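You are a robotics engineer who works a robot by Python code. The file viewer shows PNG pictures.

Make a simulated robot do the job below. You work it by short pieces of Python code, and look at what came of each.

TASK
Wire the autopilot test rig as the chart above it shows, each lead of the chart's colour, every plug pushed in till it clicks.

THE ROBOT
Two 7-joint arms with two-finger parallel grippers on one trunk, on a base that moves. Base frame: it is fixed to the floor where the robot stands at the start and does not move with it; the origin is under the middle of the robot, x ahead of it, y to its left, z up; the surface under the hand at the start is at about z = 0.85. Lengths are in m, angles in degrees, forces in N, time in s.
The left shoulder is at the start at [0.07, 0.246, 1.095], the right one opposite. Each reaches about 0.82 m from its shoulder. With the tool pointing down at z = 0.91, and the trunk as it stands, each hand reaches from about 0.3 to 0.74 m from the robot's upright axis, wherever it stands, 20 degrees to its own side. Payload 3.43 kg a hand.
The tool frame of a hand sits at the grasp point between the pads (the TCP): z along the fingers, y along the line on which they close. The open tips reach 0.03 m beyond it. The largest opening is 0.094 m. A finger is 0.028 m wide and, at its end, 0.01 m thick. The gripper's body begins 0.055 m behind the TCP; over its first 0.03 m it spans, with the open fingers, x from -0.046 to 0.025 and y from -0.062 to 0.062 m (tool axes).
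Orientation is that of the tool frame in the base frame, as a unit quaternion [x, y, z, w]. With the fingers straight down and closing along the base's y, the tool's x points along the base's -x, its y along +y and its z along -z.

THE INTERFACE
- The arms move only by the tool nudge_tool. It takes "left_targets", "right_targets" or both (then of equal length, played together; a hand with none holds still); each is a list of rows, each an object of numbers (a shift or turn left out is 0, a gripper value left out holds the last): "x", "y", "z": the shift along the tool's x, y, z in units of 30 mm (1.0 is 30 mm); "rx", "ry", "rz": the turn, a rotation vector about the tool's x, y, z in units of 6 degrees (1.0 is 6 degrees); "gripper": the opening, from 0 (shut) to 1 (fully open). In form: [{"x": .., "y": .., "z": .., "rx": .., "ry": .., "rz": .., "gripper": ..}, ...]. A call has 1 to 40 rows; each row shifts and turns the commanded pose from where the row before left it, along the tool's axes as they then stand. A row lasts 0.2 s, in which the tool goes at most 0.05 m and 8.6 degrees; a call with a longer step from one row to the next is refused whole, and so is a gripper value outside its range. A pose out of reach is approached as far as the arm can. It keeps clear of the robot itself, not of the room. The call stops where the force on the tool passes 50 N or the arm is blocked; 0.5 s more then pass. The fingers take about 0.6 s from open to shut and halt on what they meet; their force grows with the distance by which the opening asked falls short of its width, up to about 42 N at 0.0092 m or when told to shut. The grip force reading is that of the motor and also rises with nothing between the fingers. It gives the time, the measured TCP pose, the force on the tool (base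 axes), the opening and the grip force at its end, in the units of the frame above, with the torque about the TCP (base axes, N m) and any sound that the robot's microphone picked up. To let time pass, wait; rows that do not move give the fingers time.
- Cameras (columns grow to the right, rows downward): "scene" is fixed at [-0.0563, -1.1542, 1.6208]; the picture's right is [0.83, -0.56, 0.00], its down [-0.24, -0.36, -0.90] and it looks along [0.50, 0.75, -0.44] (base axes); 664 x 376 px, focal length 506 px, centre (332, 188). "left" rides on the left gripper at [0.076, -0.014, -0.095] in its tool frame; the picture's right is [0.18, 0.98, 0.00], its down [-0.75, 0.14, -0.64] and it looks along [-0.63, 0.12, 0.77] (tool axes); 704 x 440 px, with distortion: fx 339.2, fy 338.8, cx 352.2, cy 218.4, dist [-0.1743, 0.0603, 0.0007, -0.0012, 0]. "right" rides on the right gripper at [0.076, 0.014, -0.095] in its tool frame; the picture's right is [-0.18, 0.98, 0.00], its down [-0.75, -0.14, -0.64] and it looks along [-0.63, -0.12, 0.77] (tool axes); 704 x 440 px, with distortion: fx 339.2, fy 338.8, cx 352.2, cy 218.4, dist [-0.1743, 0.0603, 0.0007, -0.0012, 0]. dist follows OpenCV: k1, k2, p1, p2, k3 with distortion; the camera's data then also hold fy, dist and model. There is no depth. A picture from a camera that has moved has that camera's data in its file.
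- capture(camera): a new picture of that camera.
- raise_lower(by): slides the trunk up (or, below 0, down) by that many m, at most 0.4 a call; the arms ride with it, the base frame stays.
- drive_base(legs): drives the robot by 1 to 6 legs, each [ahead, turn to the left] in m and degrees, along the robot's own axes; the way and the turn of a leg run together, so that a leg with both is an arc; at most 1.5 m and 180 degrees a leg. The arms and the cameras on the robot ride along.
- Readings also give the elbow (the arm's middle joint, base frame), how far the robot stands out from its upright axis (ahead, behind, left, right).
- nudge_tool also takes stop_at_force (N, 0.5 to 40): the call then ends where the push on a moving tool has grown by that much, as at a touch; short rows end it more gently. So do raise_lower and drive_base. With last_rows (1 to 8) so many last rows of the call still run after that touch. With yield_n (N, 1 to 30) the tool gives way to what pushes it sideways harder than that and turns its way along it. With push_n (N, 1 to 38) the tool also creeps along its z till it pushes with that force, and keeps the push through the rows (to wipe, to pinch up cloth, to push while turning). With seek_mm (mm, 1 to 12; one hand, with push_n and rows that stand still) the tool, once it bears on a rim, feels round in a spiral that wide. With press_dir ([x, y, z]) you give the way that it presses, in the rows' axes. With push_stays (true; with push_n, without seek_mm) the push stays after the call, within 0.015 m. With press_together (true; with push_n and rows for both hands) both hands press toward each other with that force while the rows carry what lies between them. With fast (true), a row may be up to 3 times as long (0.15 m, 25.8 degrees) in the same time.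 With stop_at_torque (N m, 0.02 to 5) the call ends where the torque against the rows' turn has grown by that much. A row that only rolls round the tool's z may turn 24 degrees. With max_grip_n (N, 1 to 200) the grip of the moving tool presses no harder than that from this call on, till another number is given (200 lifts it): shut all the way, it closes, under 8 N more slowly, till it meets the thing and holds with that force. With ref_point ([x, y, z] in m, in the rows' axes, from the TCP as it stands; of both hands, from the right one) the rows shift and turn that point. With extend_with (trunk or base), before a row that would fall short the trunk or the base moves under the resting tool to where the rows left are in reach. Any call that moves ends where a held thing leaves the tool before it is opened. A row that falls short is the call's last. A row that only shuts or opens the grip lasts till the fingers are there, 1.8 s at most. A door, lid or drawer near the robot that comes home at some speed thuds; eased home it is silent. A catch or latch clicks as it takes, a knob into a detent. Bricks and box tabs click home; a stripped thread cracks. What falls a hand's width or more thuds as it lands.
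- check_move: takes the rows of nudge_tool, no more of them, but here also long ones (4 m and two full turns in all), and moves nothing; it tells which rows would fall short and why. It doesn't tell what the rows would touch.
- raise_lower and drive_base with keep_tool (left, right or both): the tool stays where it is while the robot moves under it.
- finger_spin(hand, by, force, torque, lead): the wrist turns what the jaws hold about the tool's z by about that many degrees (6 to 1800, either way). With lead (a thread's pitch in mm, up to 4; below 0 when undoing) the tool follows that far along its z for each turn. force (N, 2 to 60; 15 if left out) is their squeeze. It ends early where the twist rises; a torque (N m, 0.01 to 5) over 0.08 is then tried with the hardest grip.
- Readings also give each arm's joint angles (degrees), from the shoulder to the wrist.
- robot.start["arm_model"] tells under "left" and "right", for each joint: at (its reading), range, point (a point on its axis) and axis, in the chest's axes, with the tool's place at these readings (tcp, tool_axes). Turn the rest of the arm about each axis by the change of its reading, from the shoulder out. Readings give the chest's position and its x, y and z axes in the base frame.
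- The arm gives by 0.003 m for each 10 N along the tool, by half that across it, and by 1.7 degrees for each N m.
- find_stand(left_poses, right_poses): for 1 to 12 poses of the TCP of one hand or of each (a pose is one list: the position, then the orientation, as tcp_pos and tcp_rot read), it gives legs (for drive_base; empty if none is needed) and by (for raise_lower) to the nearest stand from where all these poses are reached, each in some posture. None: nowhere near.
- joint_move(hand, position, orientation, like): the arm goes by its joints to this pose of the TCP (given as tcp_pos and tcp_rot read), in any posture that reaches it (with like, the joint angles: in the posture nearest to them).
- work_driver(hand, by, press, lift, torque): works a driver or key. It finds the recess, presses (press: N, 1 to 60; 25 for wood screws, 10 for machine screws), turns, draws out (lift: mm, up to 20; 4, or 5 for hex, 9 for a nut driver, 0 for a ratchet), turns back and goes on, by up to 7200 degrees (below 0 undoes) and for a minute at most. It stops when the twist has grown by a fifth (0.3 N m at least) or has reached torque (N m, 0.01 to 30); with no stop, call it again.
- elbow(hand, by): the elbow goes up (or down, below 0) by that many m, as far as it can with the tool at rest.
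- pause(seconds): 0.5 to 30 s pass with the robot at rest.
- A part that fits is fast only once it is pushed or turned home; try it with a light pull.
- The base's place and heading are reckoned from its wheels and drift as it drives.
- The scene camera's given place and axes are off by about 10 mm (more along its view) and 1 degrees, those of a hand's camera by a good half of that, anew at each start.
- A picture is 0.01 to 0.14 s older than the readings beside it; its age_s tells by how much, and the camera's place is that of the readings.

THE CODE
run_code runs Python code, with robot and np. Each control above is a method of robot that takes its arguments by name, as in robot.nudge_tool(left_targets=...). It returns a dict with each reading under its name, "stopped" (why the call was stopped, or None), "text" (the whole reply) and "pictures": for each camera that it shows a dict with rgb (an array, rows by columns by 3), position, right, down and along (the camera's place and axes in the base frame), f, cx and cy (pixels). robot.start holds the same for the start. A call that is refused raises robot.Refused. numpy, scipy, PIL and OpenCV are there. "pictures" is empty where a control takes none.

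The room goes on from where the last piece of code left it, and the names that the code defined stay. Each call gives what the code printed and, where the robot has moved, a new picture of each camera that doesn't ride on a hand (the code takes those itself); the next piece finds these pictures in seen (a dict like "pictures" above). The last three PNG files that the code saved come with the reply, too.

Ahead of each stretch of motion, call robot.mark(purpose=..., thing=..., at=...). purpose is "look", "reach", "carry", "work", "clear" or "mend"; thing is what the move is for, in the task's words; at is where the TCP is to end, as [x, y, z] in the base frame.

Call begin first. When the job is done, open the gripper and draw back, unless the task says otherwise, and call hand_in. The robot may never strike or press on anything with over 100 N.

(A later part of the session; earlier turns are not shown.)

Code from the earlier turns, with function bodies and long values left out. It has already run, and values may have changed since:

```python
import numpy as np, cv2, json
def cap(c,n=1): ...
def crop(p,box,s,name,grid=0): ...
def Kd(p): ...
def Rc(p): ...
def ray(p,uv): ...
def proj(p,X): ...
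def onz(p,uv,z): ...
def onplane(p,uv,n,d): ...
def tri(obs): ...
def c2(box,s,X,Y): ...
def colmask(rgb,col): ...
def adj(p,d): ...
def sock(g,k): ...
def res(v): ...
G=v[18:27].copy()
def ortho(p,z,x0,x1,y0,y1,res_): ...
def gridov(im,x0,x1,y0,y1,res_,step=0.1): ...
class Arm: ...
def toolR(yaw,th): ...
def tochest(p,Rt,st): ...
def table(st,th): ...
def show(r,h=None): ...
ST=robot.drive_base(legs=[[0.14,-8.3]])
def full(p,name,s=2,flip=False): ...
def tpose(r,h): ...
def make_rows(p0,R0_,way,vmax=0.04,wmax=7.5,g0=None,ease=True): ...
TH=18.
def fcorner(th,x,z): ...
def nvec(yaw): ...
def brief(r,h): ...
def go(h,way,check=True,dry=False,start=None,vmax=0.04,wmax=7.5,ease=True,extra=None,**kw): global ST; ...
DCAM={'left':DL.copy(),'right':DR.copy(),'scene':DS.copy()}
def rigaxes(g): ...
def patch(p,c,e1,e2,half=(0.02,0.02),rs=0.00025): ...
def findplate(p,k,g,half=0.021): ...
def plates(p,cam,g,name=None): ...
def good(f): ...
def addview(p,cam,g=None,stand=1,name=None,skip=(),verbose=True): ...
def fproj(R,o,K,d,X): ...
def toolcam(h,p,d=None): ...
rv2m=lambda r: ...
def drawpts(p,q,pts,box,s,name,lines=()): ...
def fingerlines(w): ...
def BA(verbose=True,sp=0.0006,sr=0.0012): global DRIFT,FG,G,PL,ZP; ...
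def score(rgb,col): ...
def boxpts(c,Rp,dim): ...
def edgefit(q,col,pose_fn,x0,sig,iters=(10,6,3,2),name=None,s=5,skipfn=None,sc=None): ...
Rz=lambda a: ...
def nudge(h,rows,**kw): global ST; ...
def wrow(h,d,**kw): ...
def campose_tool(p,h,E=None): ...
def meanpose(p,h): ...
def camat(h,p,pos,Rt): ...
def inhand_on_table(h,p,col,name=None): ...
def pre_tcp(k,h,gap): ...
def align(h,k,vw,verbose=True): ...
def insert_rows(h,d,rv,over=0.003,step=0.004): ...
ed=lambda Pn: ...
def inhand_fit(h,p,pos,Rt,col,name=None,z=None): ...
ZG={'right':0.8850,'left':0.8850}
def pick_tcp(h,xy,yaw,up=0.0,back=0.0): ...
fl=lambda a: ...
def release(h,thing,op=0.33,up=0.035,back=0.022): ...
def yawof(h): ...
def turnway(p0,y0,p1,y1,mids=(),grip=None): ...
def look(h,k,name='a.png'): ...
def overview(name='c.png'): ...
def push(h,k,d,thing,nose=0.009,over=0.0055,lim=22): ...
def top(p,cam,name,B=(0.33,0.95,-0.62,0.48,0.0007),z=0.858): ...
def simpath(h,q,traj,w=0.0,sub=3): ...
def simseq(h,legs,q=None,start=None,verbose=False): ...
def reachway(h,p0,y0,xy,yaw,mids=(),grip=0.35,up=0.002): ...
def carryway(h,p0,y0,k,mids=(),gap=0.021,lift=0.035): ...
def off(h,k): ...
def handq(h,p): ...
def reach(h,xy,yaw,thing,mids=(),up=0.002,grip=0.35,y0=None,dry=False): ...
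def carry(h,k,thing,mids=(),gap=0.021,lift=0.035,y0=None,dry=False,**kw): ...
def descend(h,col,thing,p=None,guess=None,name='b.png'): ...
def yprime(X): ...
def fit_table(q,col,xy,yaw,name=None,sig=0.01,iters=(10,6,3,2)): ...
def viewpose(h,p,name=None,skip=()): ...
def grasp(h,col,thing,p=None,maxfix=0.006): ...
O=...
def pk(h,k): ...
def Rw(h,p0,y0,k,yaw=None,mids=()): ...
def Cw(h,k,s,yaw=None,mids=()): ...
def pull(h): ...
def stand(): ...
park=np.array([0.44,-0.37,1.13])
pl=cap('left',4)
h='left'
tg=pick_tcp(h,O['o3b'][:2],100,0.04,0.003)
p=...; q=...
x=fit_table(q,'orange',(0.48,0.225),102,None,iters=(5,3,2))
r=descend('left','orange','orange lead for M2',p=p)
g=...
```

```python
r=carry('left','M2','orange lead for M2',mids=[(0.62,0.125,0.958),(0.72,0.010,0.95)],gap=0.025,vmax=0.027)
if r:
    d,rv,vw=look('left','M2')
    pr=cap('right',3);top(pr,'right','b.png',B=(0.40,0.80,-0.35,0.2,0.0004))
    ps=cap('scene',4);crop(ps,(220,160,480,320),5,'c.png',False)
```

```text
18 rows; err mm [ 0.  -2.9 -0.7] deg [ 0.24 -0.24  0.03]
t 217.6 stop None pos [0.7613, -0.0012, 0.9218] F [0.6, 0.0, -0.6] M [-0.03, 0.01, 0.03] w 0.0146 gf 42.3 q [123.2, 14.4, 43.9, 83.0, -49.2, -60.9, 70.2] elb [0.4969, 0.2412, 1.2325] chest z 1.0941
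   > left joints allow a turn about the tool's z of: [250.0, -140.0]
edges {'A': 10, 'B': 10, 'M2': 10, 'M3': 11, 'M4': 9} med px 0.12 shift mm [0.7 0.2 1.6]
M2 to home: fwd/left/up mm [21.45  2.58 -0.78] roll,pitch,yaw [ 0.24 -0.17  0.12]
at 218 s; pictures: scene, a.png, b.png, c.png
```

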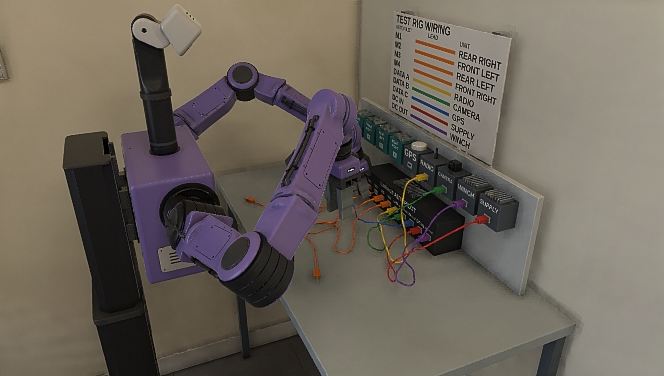

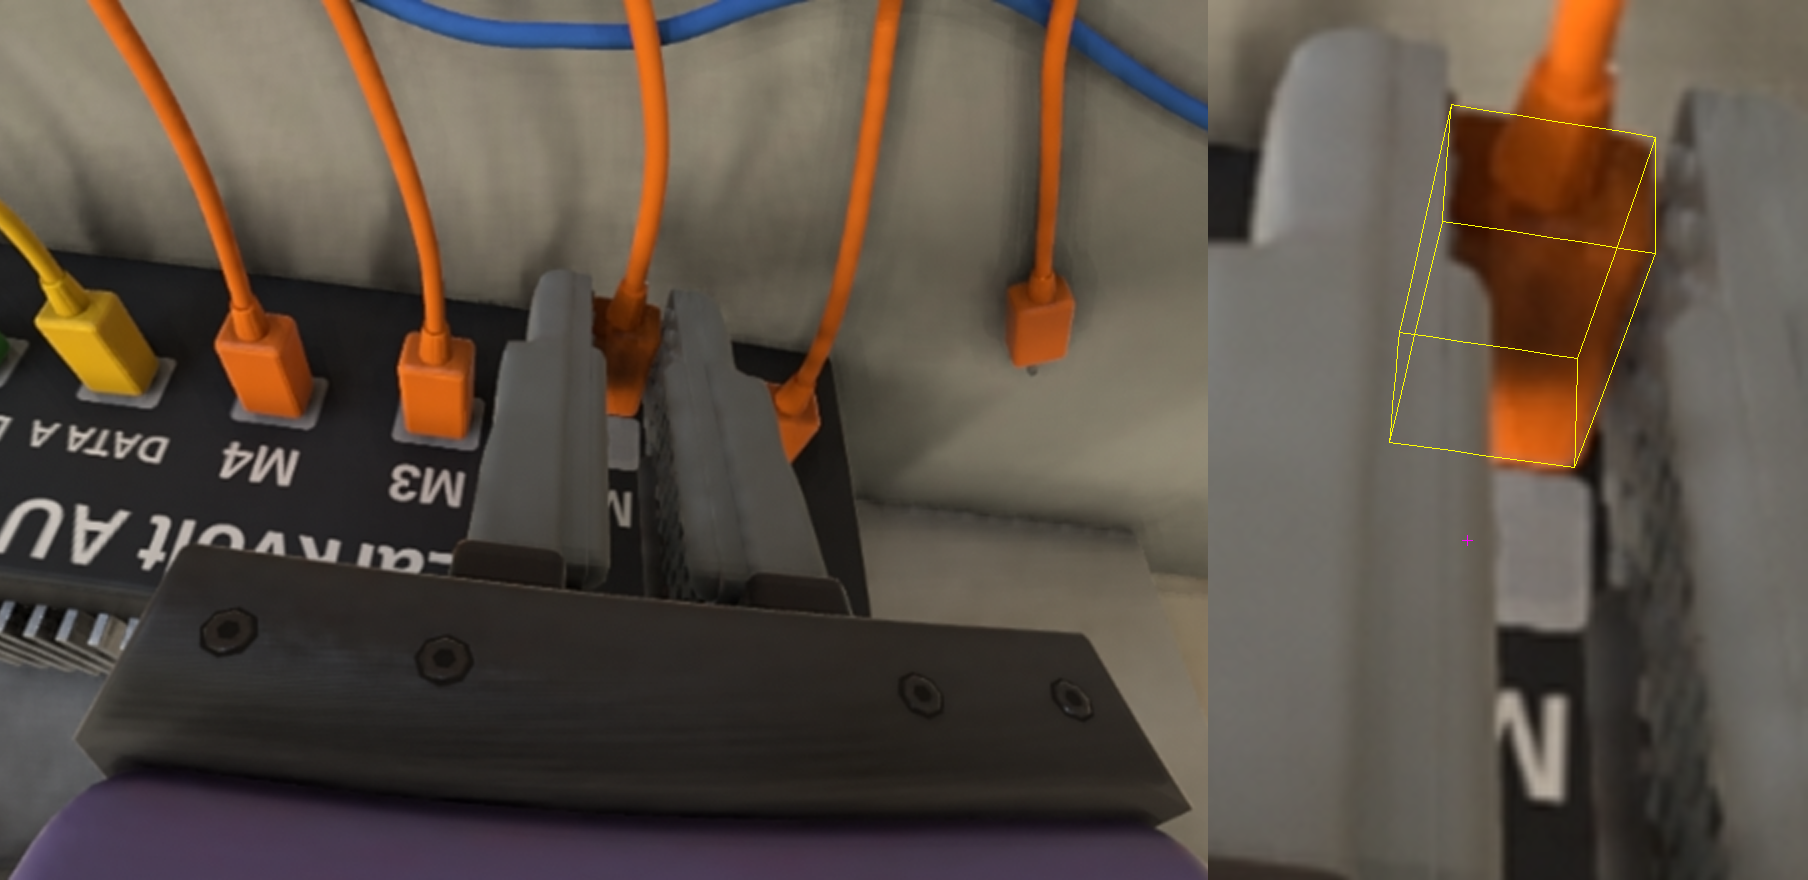

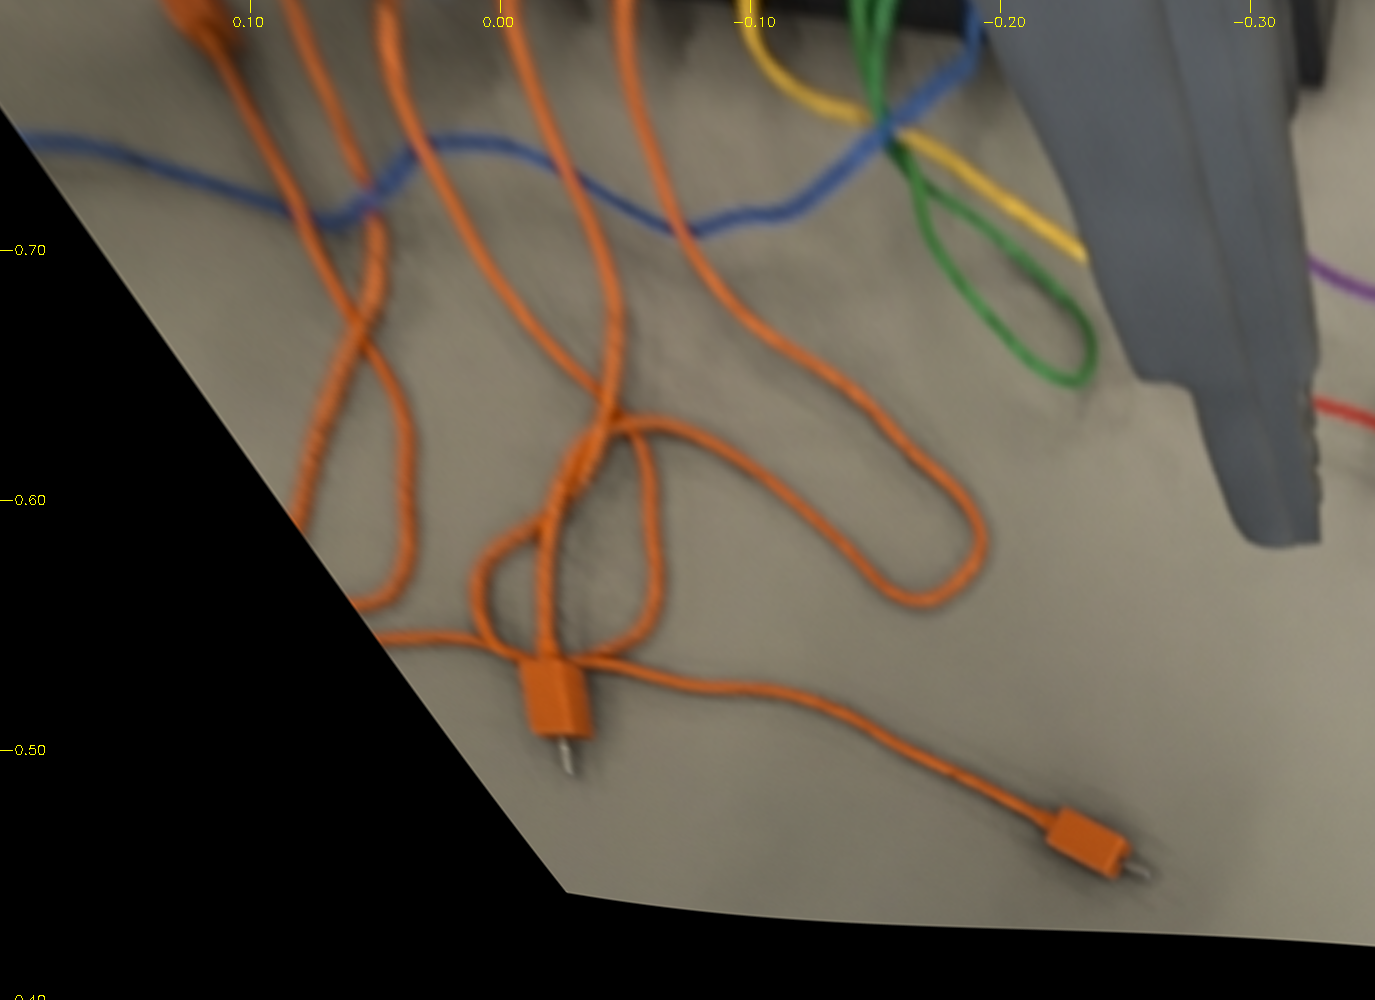

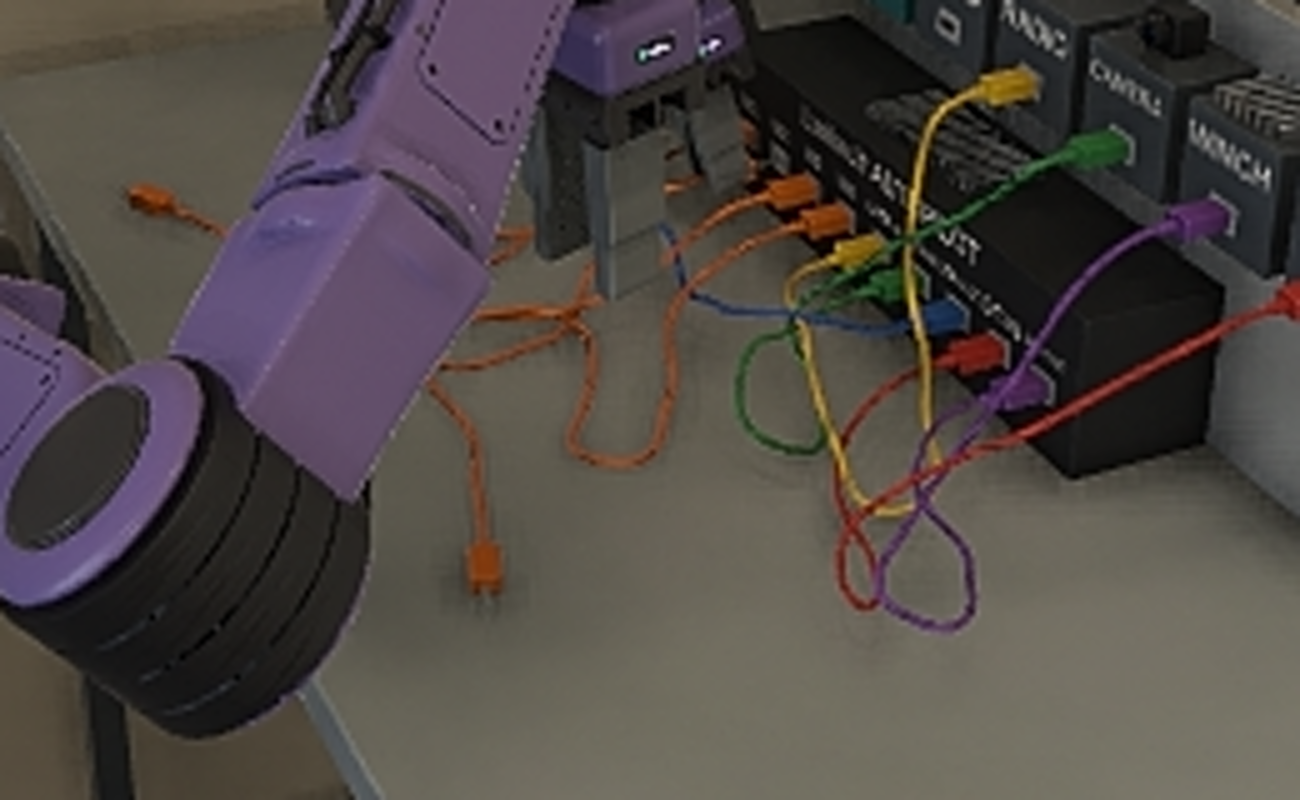

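```python
s=push('left','M2',d,'orange plug into M2',nose=0.013)
print(s); d2,rv,vw=look('left','M2')
qq=adj(vw['p'],DCAM['left']+vw['E'])
print(fit_table(qq,'orange',(0.795,0.122),25,'b.png',iters=(6,3,2))[:3])
```

```text
t 220.6 stop None pos [0.7823, -0.0015, 0.9206] F [-16.7, 1.6, 2.0] M [0.02, 0.32, 0.0] w 0.0146 gf 42.2 q [118.5, 13.4, 46.1, 74.6, -46.8, -64.4, 65.6] elb [0.5098, 0.235, 1.2164] chest z 1.0948
   > left joints allow a turn about the tool's z of: [250.0, -140.0]
   > heard: snap
moved mm [20.8  2.7 -1.2] wanted [21.5  2.6 -0.8]
t 221.5 stop None pos [0.7819, -0.0014, 0.9201] F [3.1, -0.6, 1.0] M [-0.04, 0.01, 0.04] w 0.0146 gf 41.7 q [119.9, 13.9, 45.3, 76.9, -48.1, -62.8, 66.7] elb [0.5046, 0.2369, 1.2173] chest z 1.0947
   > left joints allow a turn about the tool's z of: [250.0, -140.0]
pull N 3.2 gave mm 0.4
True
edges {'A': 10, 'B': 3, 'M3': 10, 'M4': 10} med px 0.08 shift mm [0.5 0.3 1.6]
M2 to home: fwd/left/up mm [ 0.19 -0.15 -0.08] roll,pitch,yaw [ 0.07 -0.16 -0.21]
(array([ 0.7935,  0.1204, 26.9788]), 0.15480081214974414, 40)
at 221 s; pictures: scene, a.png, b.png
```

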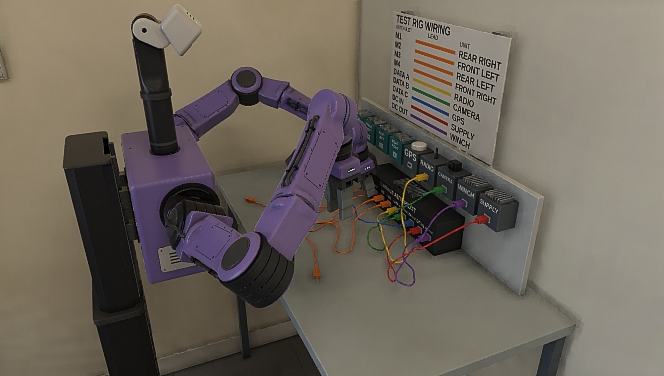

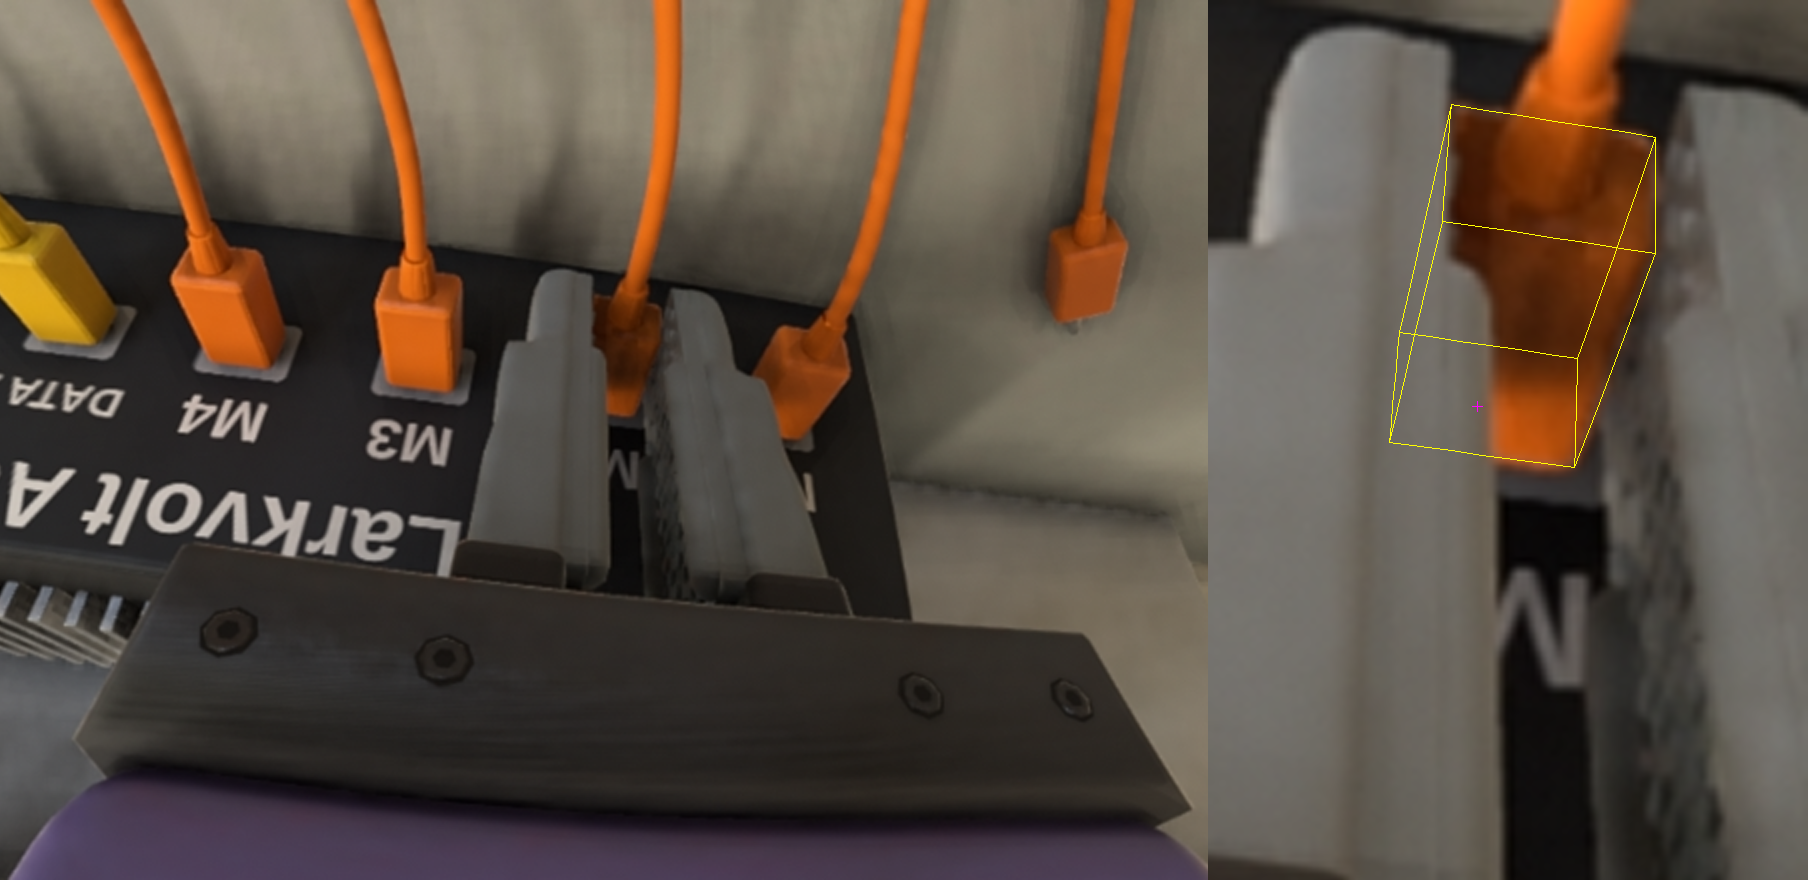

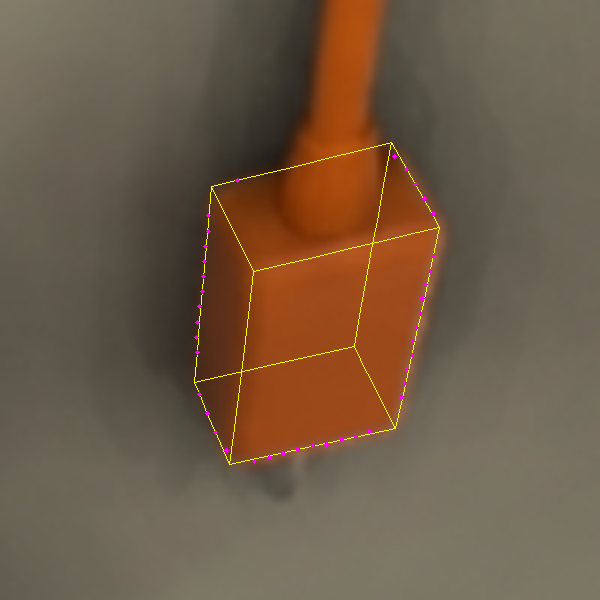

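```python
n,t=rigaxes(G);M1=sock(G,'M1')
def ray(q,uv):
    K,dd=Kd(q);xy=cv2.undistortPoints(np.array([[uv]],float),K,dd)[0,0]
    return q['position'],Rc(q)@np.r_[xy,1]
for uv in[(475,156),(506,309),(497,240)]:
    o,dv=ray(qq,uv);s_=((M1-o)@n)/(dv@n);X=o+s_*dv;print('box edge t,z',round((X-M1)@t,4),round(X[2],4))
for yaw in(27,22):
    P=pick_tcp('left',(0.7935,0.1204),yaw);Rt=toolR(yaw,TH)
    for c in[(-0.046,-0.062,-0.055),(0.025,-0.062,-0.055),(-0.046,-0.062,-0.085),(-0.014,-0.028,0.03)]:
        X=P+Rt@np.array(c);print(yaw,c,'n,t,z',round((X-M1)@n,4),round((X-M1)@t,4),round(X[2],4))
```

```text
box edge t,z 0.0297 0.8541
box edge t,z 0.0309 0.9447
box edge t,z 0.0327 0.9093
27 (-0.046, -0.062, -0.055) n,t,z 0.0094 0.0368 0.9515
27 (0.025, -0.062, -0.055) n,t,z -0.0458 -0.0022 0.9296
27 (-0.046, -0.062, -0.085) n,t,z 0.0018 0.0314 0.9801
27 (-0.014, -0.028, 0.03) n,t,z -0.0136 0.0622 0.8608
22 (-0.046, -0.062, -0.055) n,t,z 0.0054 0.0329 0.9515
22 (0.025, -0.062, -0.055) n,t,z -0.0529 -0.0011 0.9296
22 (-0.046, -0.062, -0.085) n,t,z -0.0026 0.0283 0.9801
22 (-0.014, -0.028, 0.03) n,t,z -0.0153 0.0602 0.8608
at 221 s; pictures: none, as the robot has not moved
```

```python
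LAT=0.0
def pick_tcp(h,xy,yaw,up=0.0,back=0.0): return np.r_[xy[:2],ZG[h]+up]-nvec(yaw)*(0.0140+back)+nvec(yaw+90)*LAT
release('left','orange lead at M2')
LAT=0.0045;O['o4b']=(0.7935,0.1204,27)
h='left'
robot.mark(purpose='reach',thing='free end of the M1 lead',at=fl(pick_tcp(h,O['o4b'][:2],25,0.0)))
r=go(h,[((0.756,0.07,0.962),toolR(10,TH),0.36),(pick_tcp(h,O['o4b'][:2],25,0.04,0.005),toolR(25,TH),0.36),(pick_tcp(h,O['o4b'][:2],25,0.022,0.001),toolR(25,TH),0.36)],vmax=0.028)
p=cap(h,3);full(p,'a.png')
ps=cap('scene',4);crop(ps,(300,110,440,230),8,'c.png',False)
print(fit_table(handq(h,p),'orange',O['o4b'][:2],27,'b.png',iters=(6,3,2))[:3])
```

```text
t 223.1 stop None pos [0.7583, 0.0043, 0.9569] F [0.2, 0.3, -0.3] M [0.02, -0.02, -0.02] w 0.0307 gf 0.1 q [126.1, 16.7, 46.1, 83.8, -46.7, -65.4, 69.9] elb [0.4912, 0.2539, 1.2458] chest z 1.0944
   > left joints allow a turn about the tool's z of: [260.0, -140.0]
7 rows; err mm [ 1.1  0.3 -1. ] deg [-0.1   0.17  0.48]
t 224.8 stop None pos [0.7791, 0.1184, 0.906] F [-0.8, -0.5, -0.3] M [-0.02, 0.01, 0.0] w 0.0338 gf 0.0 q [127.4, 19.2, 31.1, 85.1, -47.0, -61.7, 94.5] elb [0.4888, 0.2702, 1.2451] chest z 1.0968
   > left joints allow a turn about the tool's z of: [280.0, -120.0]
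(array([ 0.7922,  0.1207, 28.0883]), 0.16859388213861473, 48)
at 225 s; pictures: scene, a.png, c.png, b.png
```

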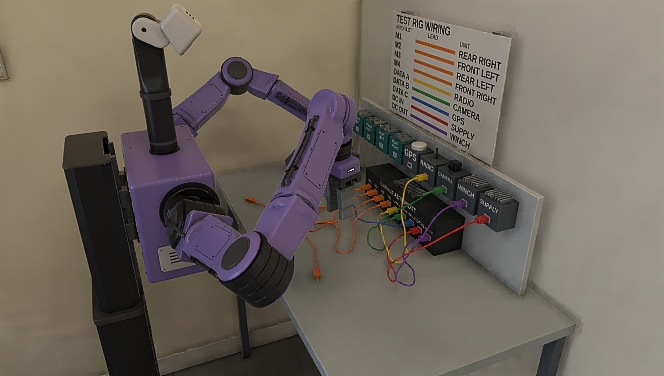

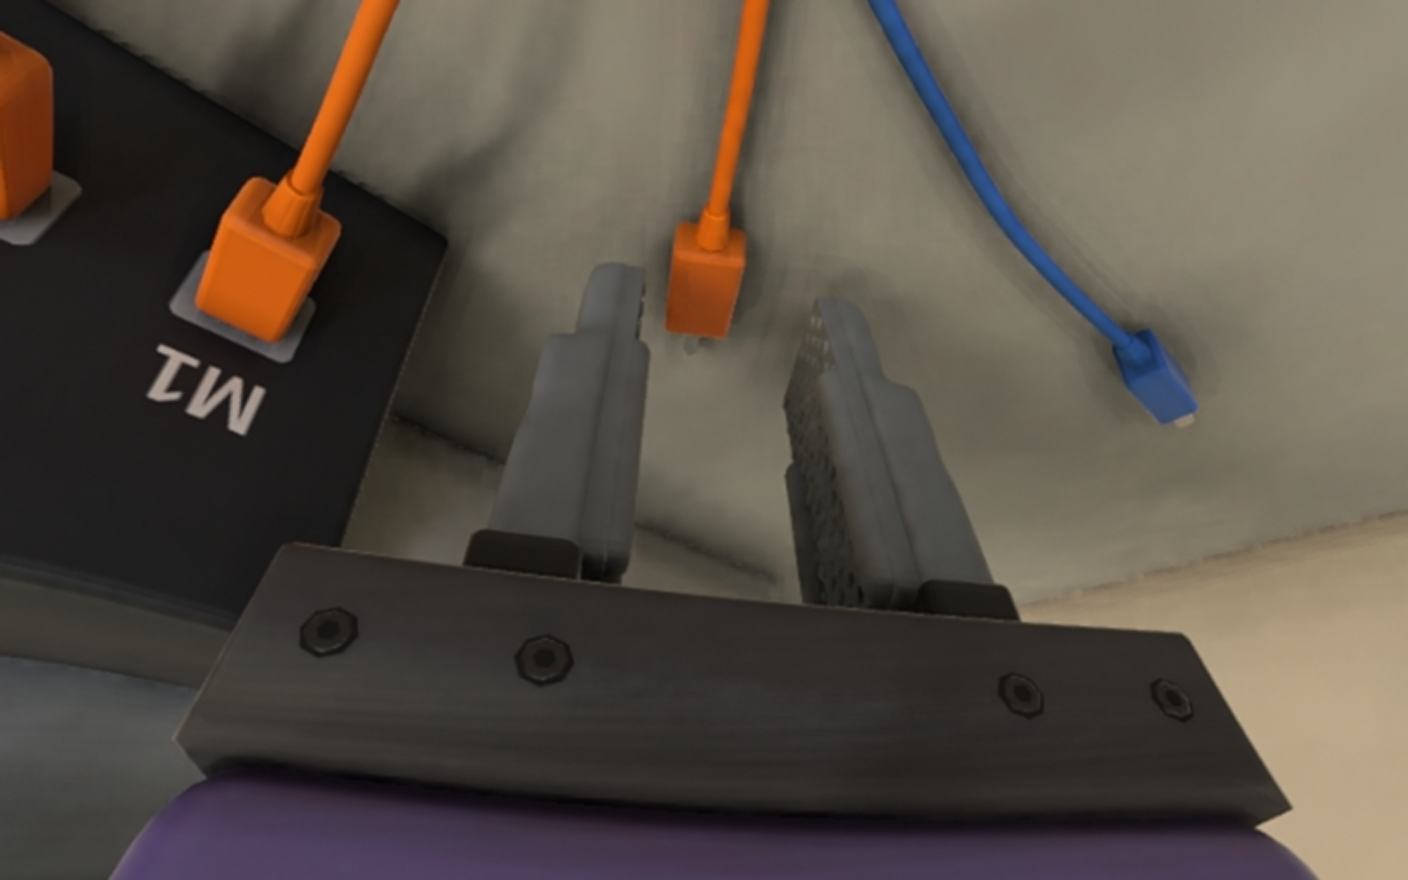

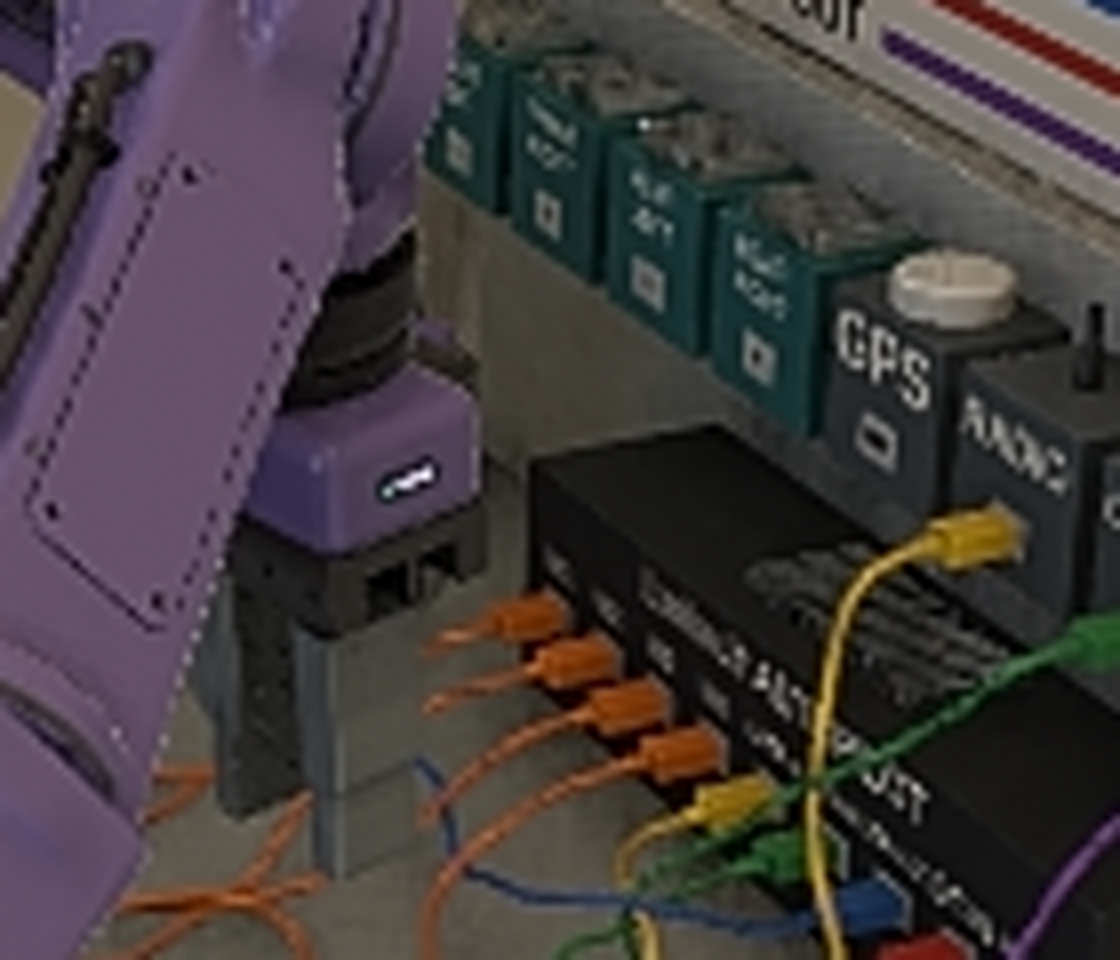

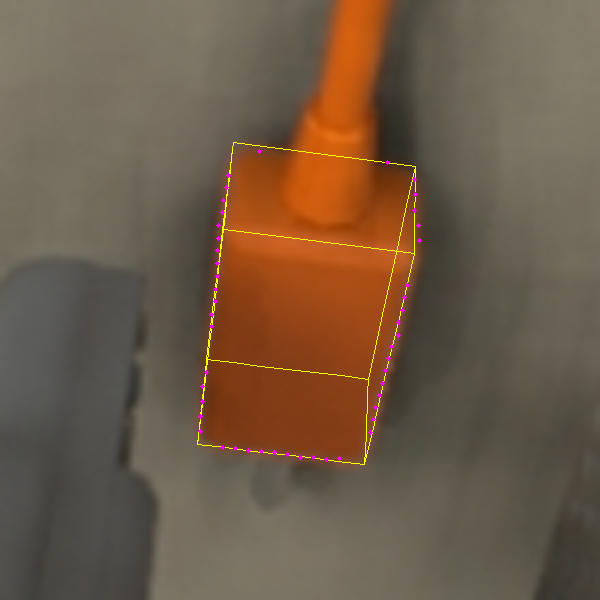

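```python
crop(p,(540,150,620,230),10,'c.png',False);pblue1=p
LAT=0.003
r=go(h,[(pick_tcp(h,(0.7922,0.1207),27,0.0005),toolR(27,TH))],vmax=0.011)
LAT=0.001
if r: g=grasp('left','orange','free end of the M1 lead')
LAT=0.0
if r and g is not None: full(g,'a.png');pblue2=g
```

```text
3 rows; err mm [ 1.8 -0.8 -1.5] deg [ 0.43  0.01 -0.13]
t 225.9 stop None pos [0.7802, 0.1162, 0.884] F [-0.1, -0.3, 1.0] M [-0.01, 0.0, 0.01] w 0.0338 gf 0.1 q [125.3, 17.2, 29.6, 84.4, -48.3, -59.2, 96.5] elb [0.4946, 0.2621, 1.2358] chest z 1.0968
   > left joints allow a turn about the tool's z of: [280.0, -120.0]
plug [ 0.7923  0.1195 27.3916] res 0.14 49 fix mm [-0.6 -2.2  0.6] dyaw 0.5
t 226.9 stop None pos [0.7784, 0.1141, 0.885] F [0.5, 0.0, 0.3] M [0.01, -0.03, -0.04] w 0.0146 gf 41.3 q [125.6, 16.9, 29.7, 84.7, -48.0, -59.3, 96.8] elb [0.4936, 0.2596, 1.2387] chest z 1.0968
   > left joints allow a turn about the tool's z of: [280.0, -120.0]
in hand (fwd,left,up) mm [ 14.4   0.6 -26.1] rot [-0.39  0.1  -0.11] L,W [26.  12.1] res 0.12 31
at 227 s; pictures: scene, c.png, b.png, a.png
```

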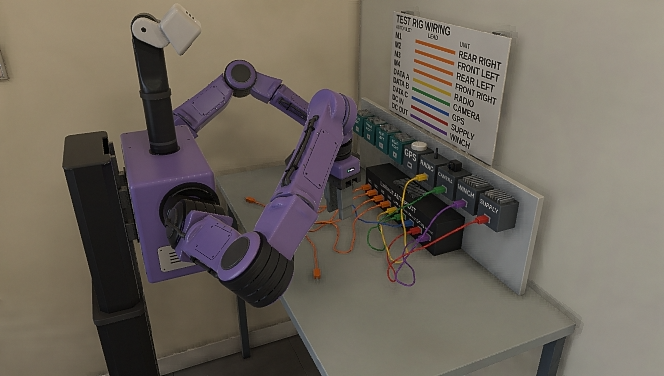

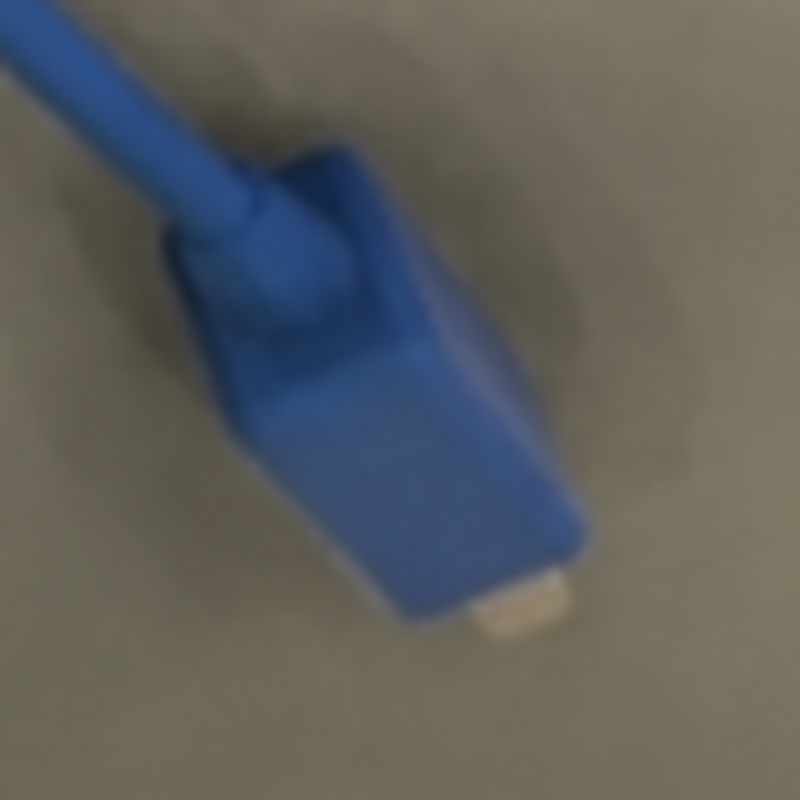

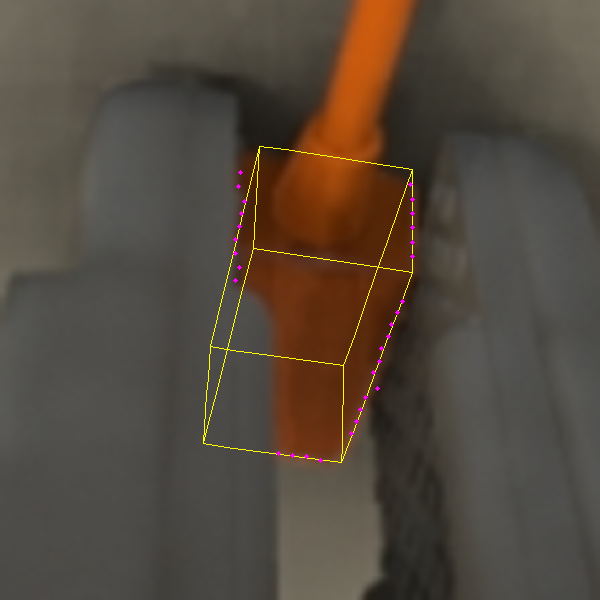

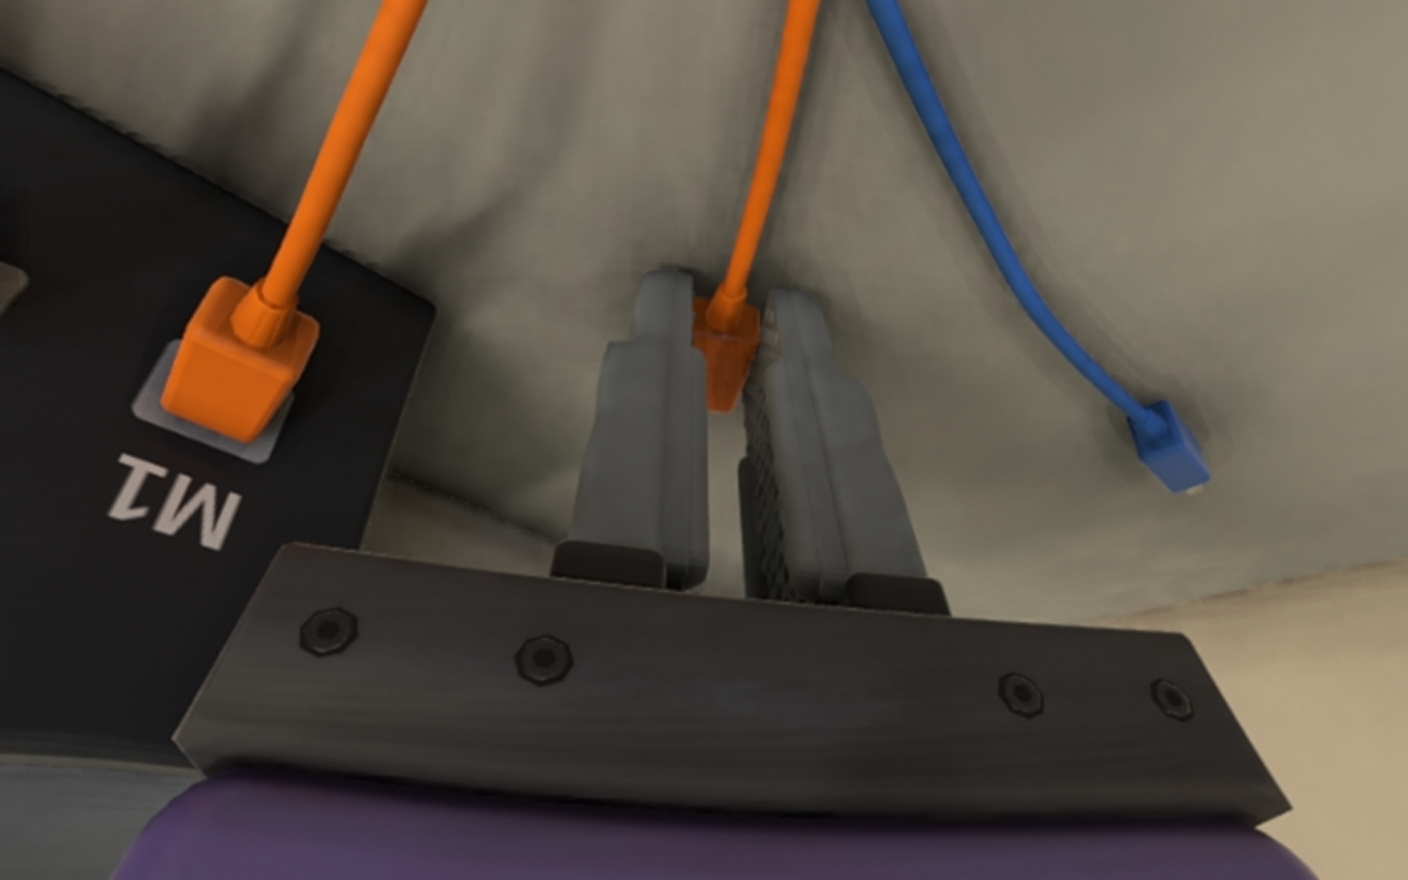

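```python
r=carry('left','U4','M1 lead to REAR RIGHT',mids=[(0.742,0.05,1.015)],gap=0.025,vmax=0.025,lift=0.04)
if r:
    d,rv,vw=look('left','U4')
    pr=cap('right',3);full(pr,'b.png')
    ps=cap('scene',4);crop(ps,(220,110,480,290),5,'c.png',False)
```

```text
13 rows; err mm [-1.8  0.2  0.8] deg [-0.12 -0.22  0.09]
t 230.0 stop None pos [0.7873, -0.0445, 1.0606] F [-0.2, 0.2, 0.1] M [0.03, 0.01, -0.02] w 0.0146 gf 42.5 q [126.4, 5.7, 51.6, 59.9, -29.9, -83.5, 65.4] elb [0.4849, 0.1949, 1.2537] chest z 1.0963
   > left joints allow a turn about the tool's z of: [260.0, -130.0]
edges {'A': 12, 'B': 9, 'GPS': 24, 'M1': 12, 'M2': 12, 'M3': 13, 'M4': 12, 'RADIO': 12, 'U2': 24, 'U3': 24, 'U4': 9} med px 0.15 shift mm [0.9 0.4 0.9]
U4 to home: fwd/left/up mm [22.44  1.   -2.14] roll,pitch,yaw [-0.19  0.03 -0.04]
at 230 s; pictures: scene, a.png, b.png, c.png
```

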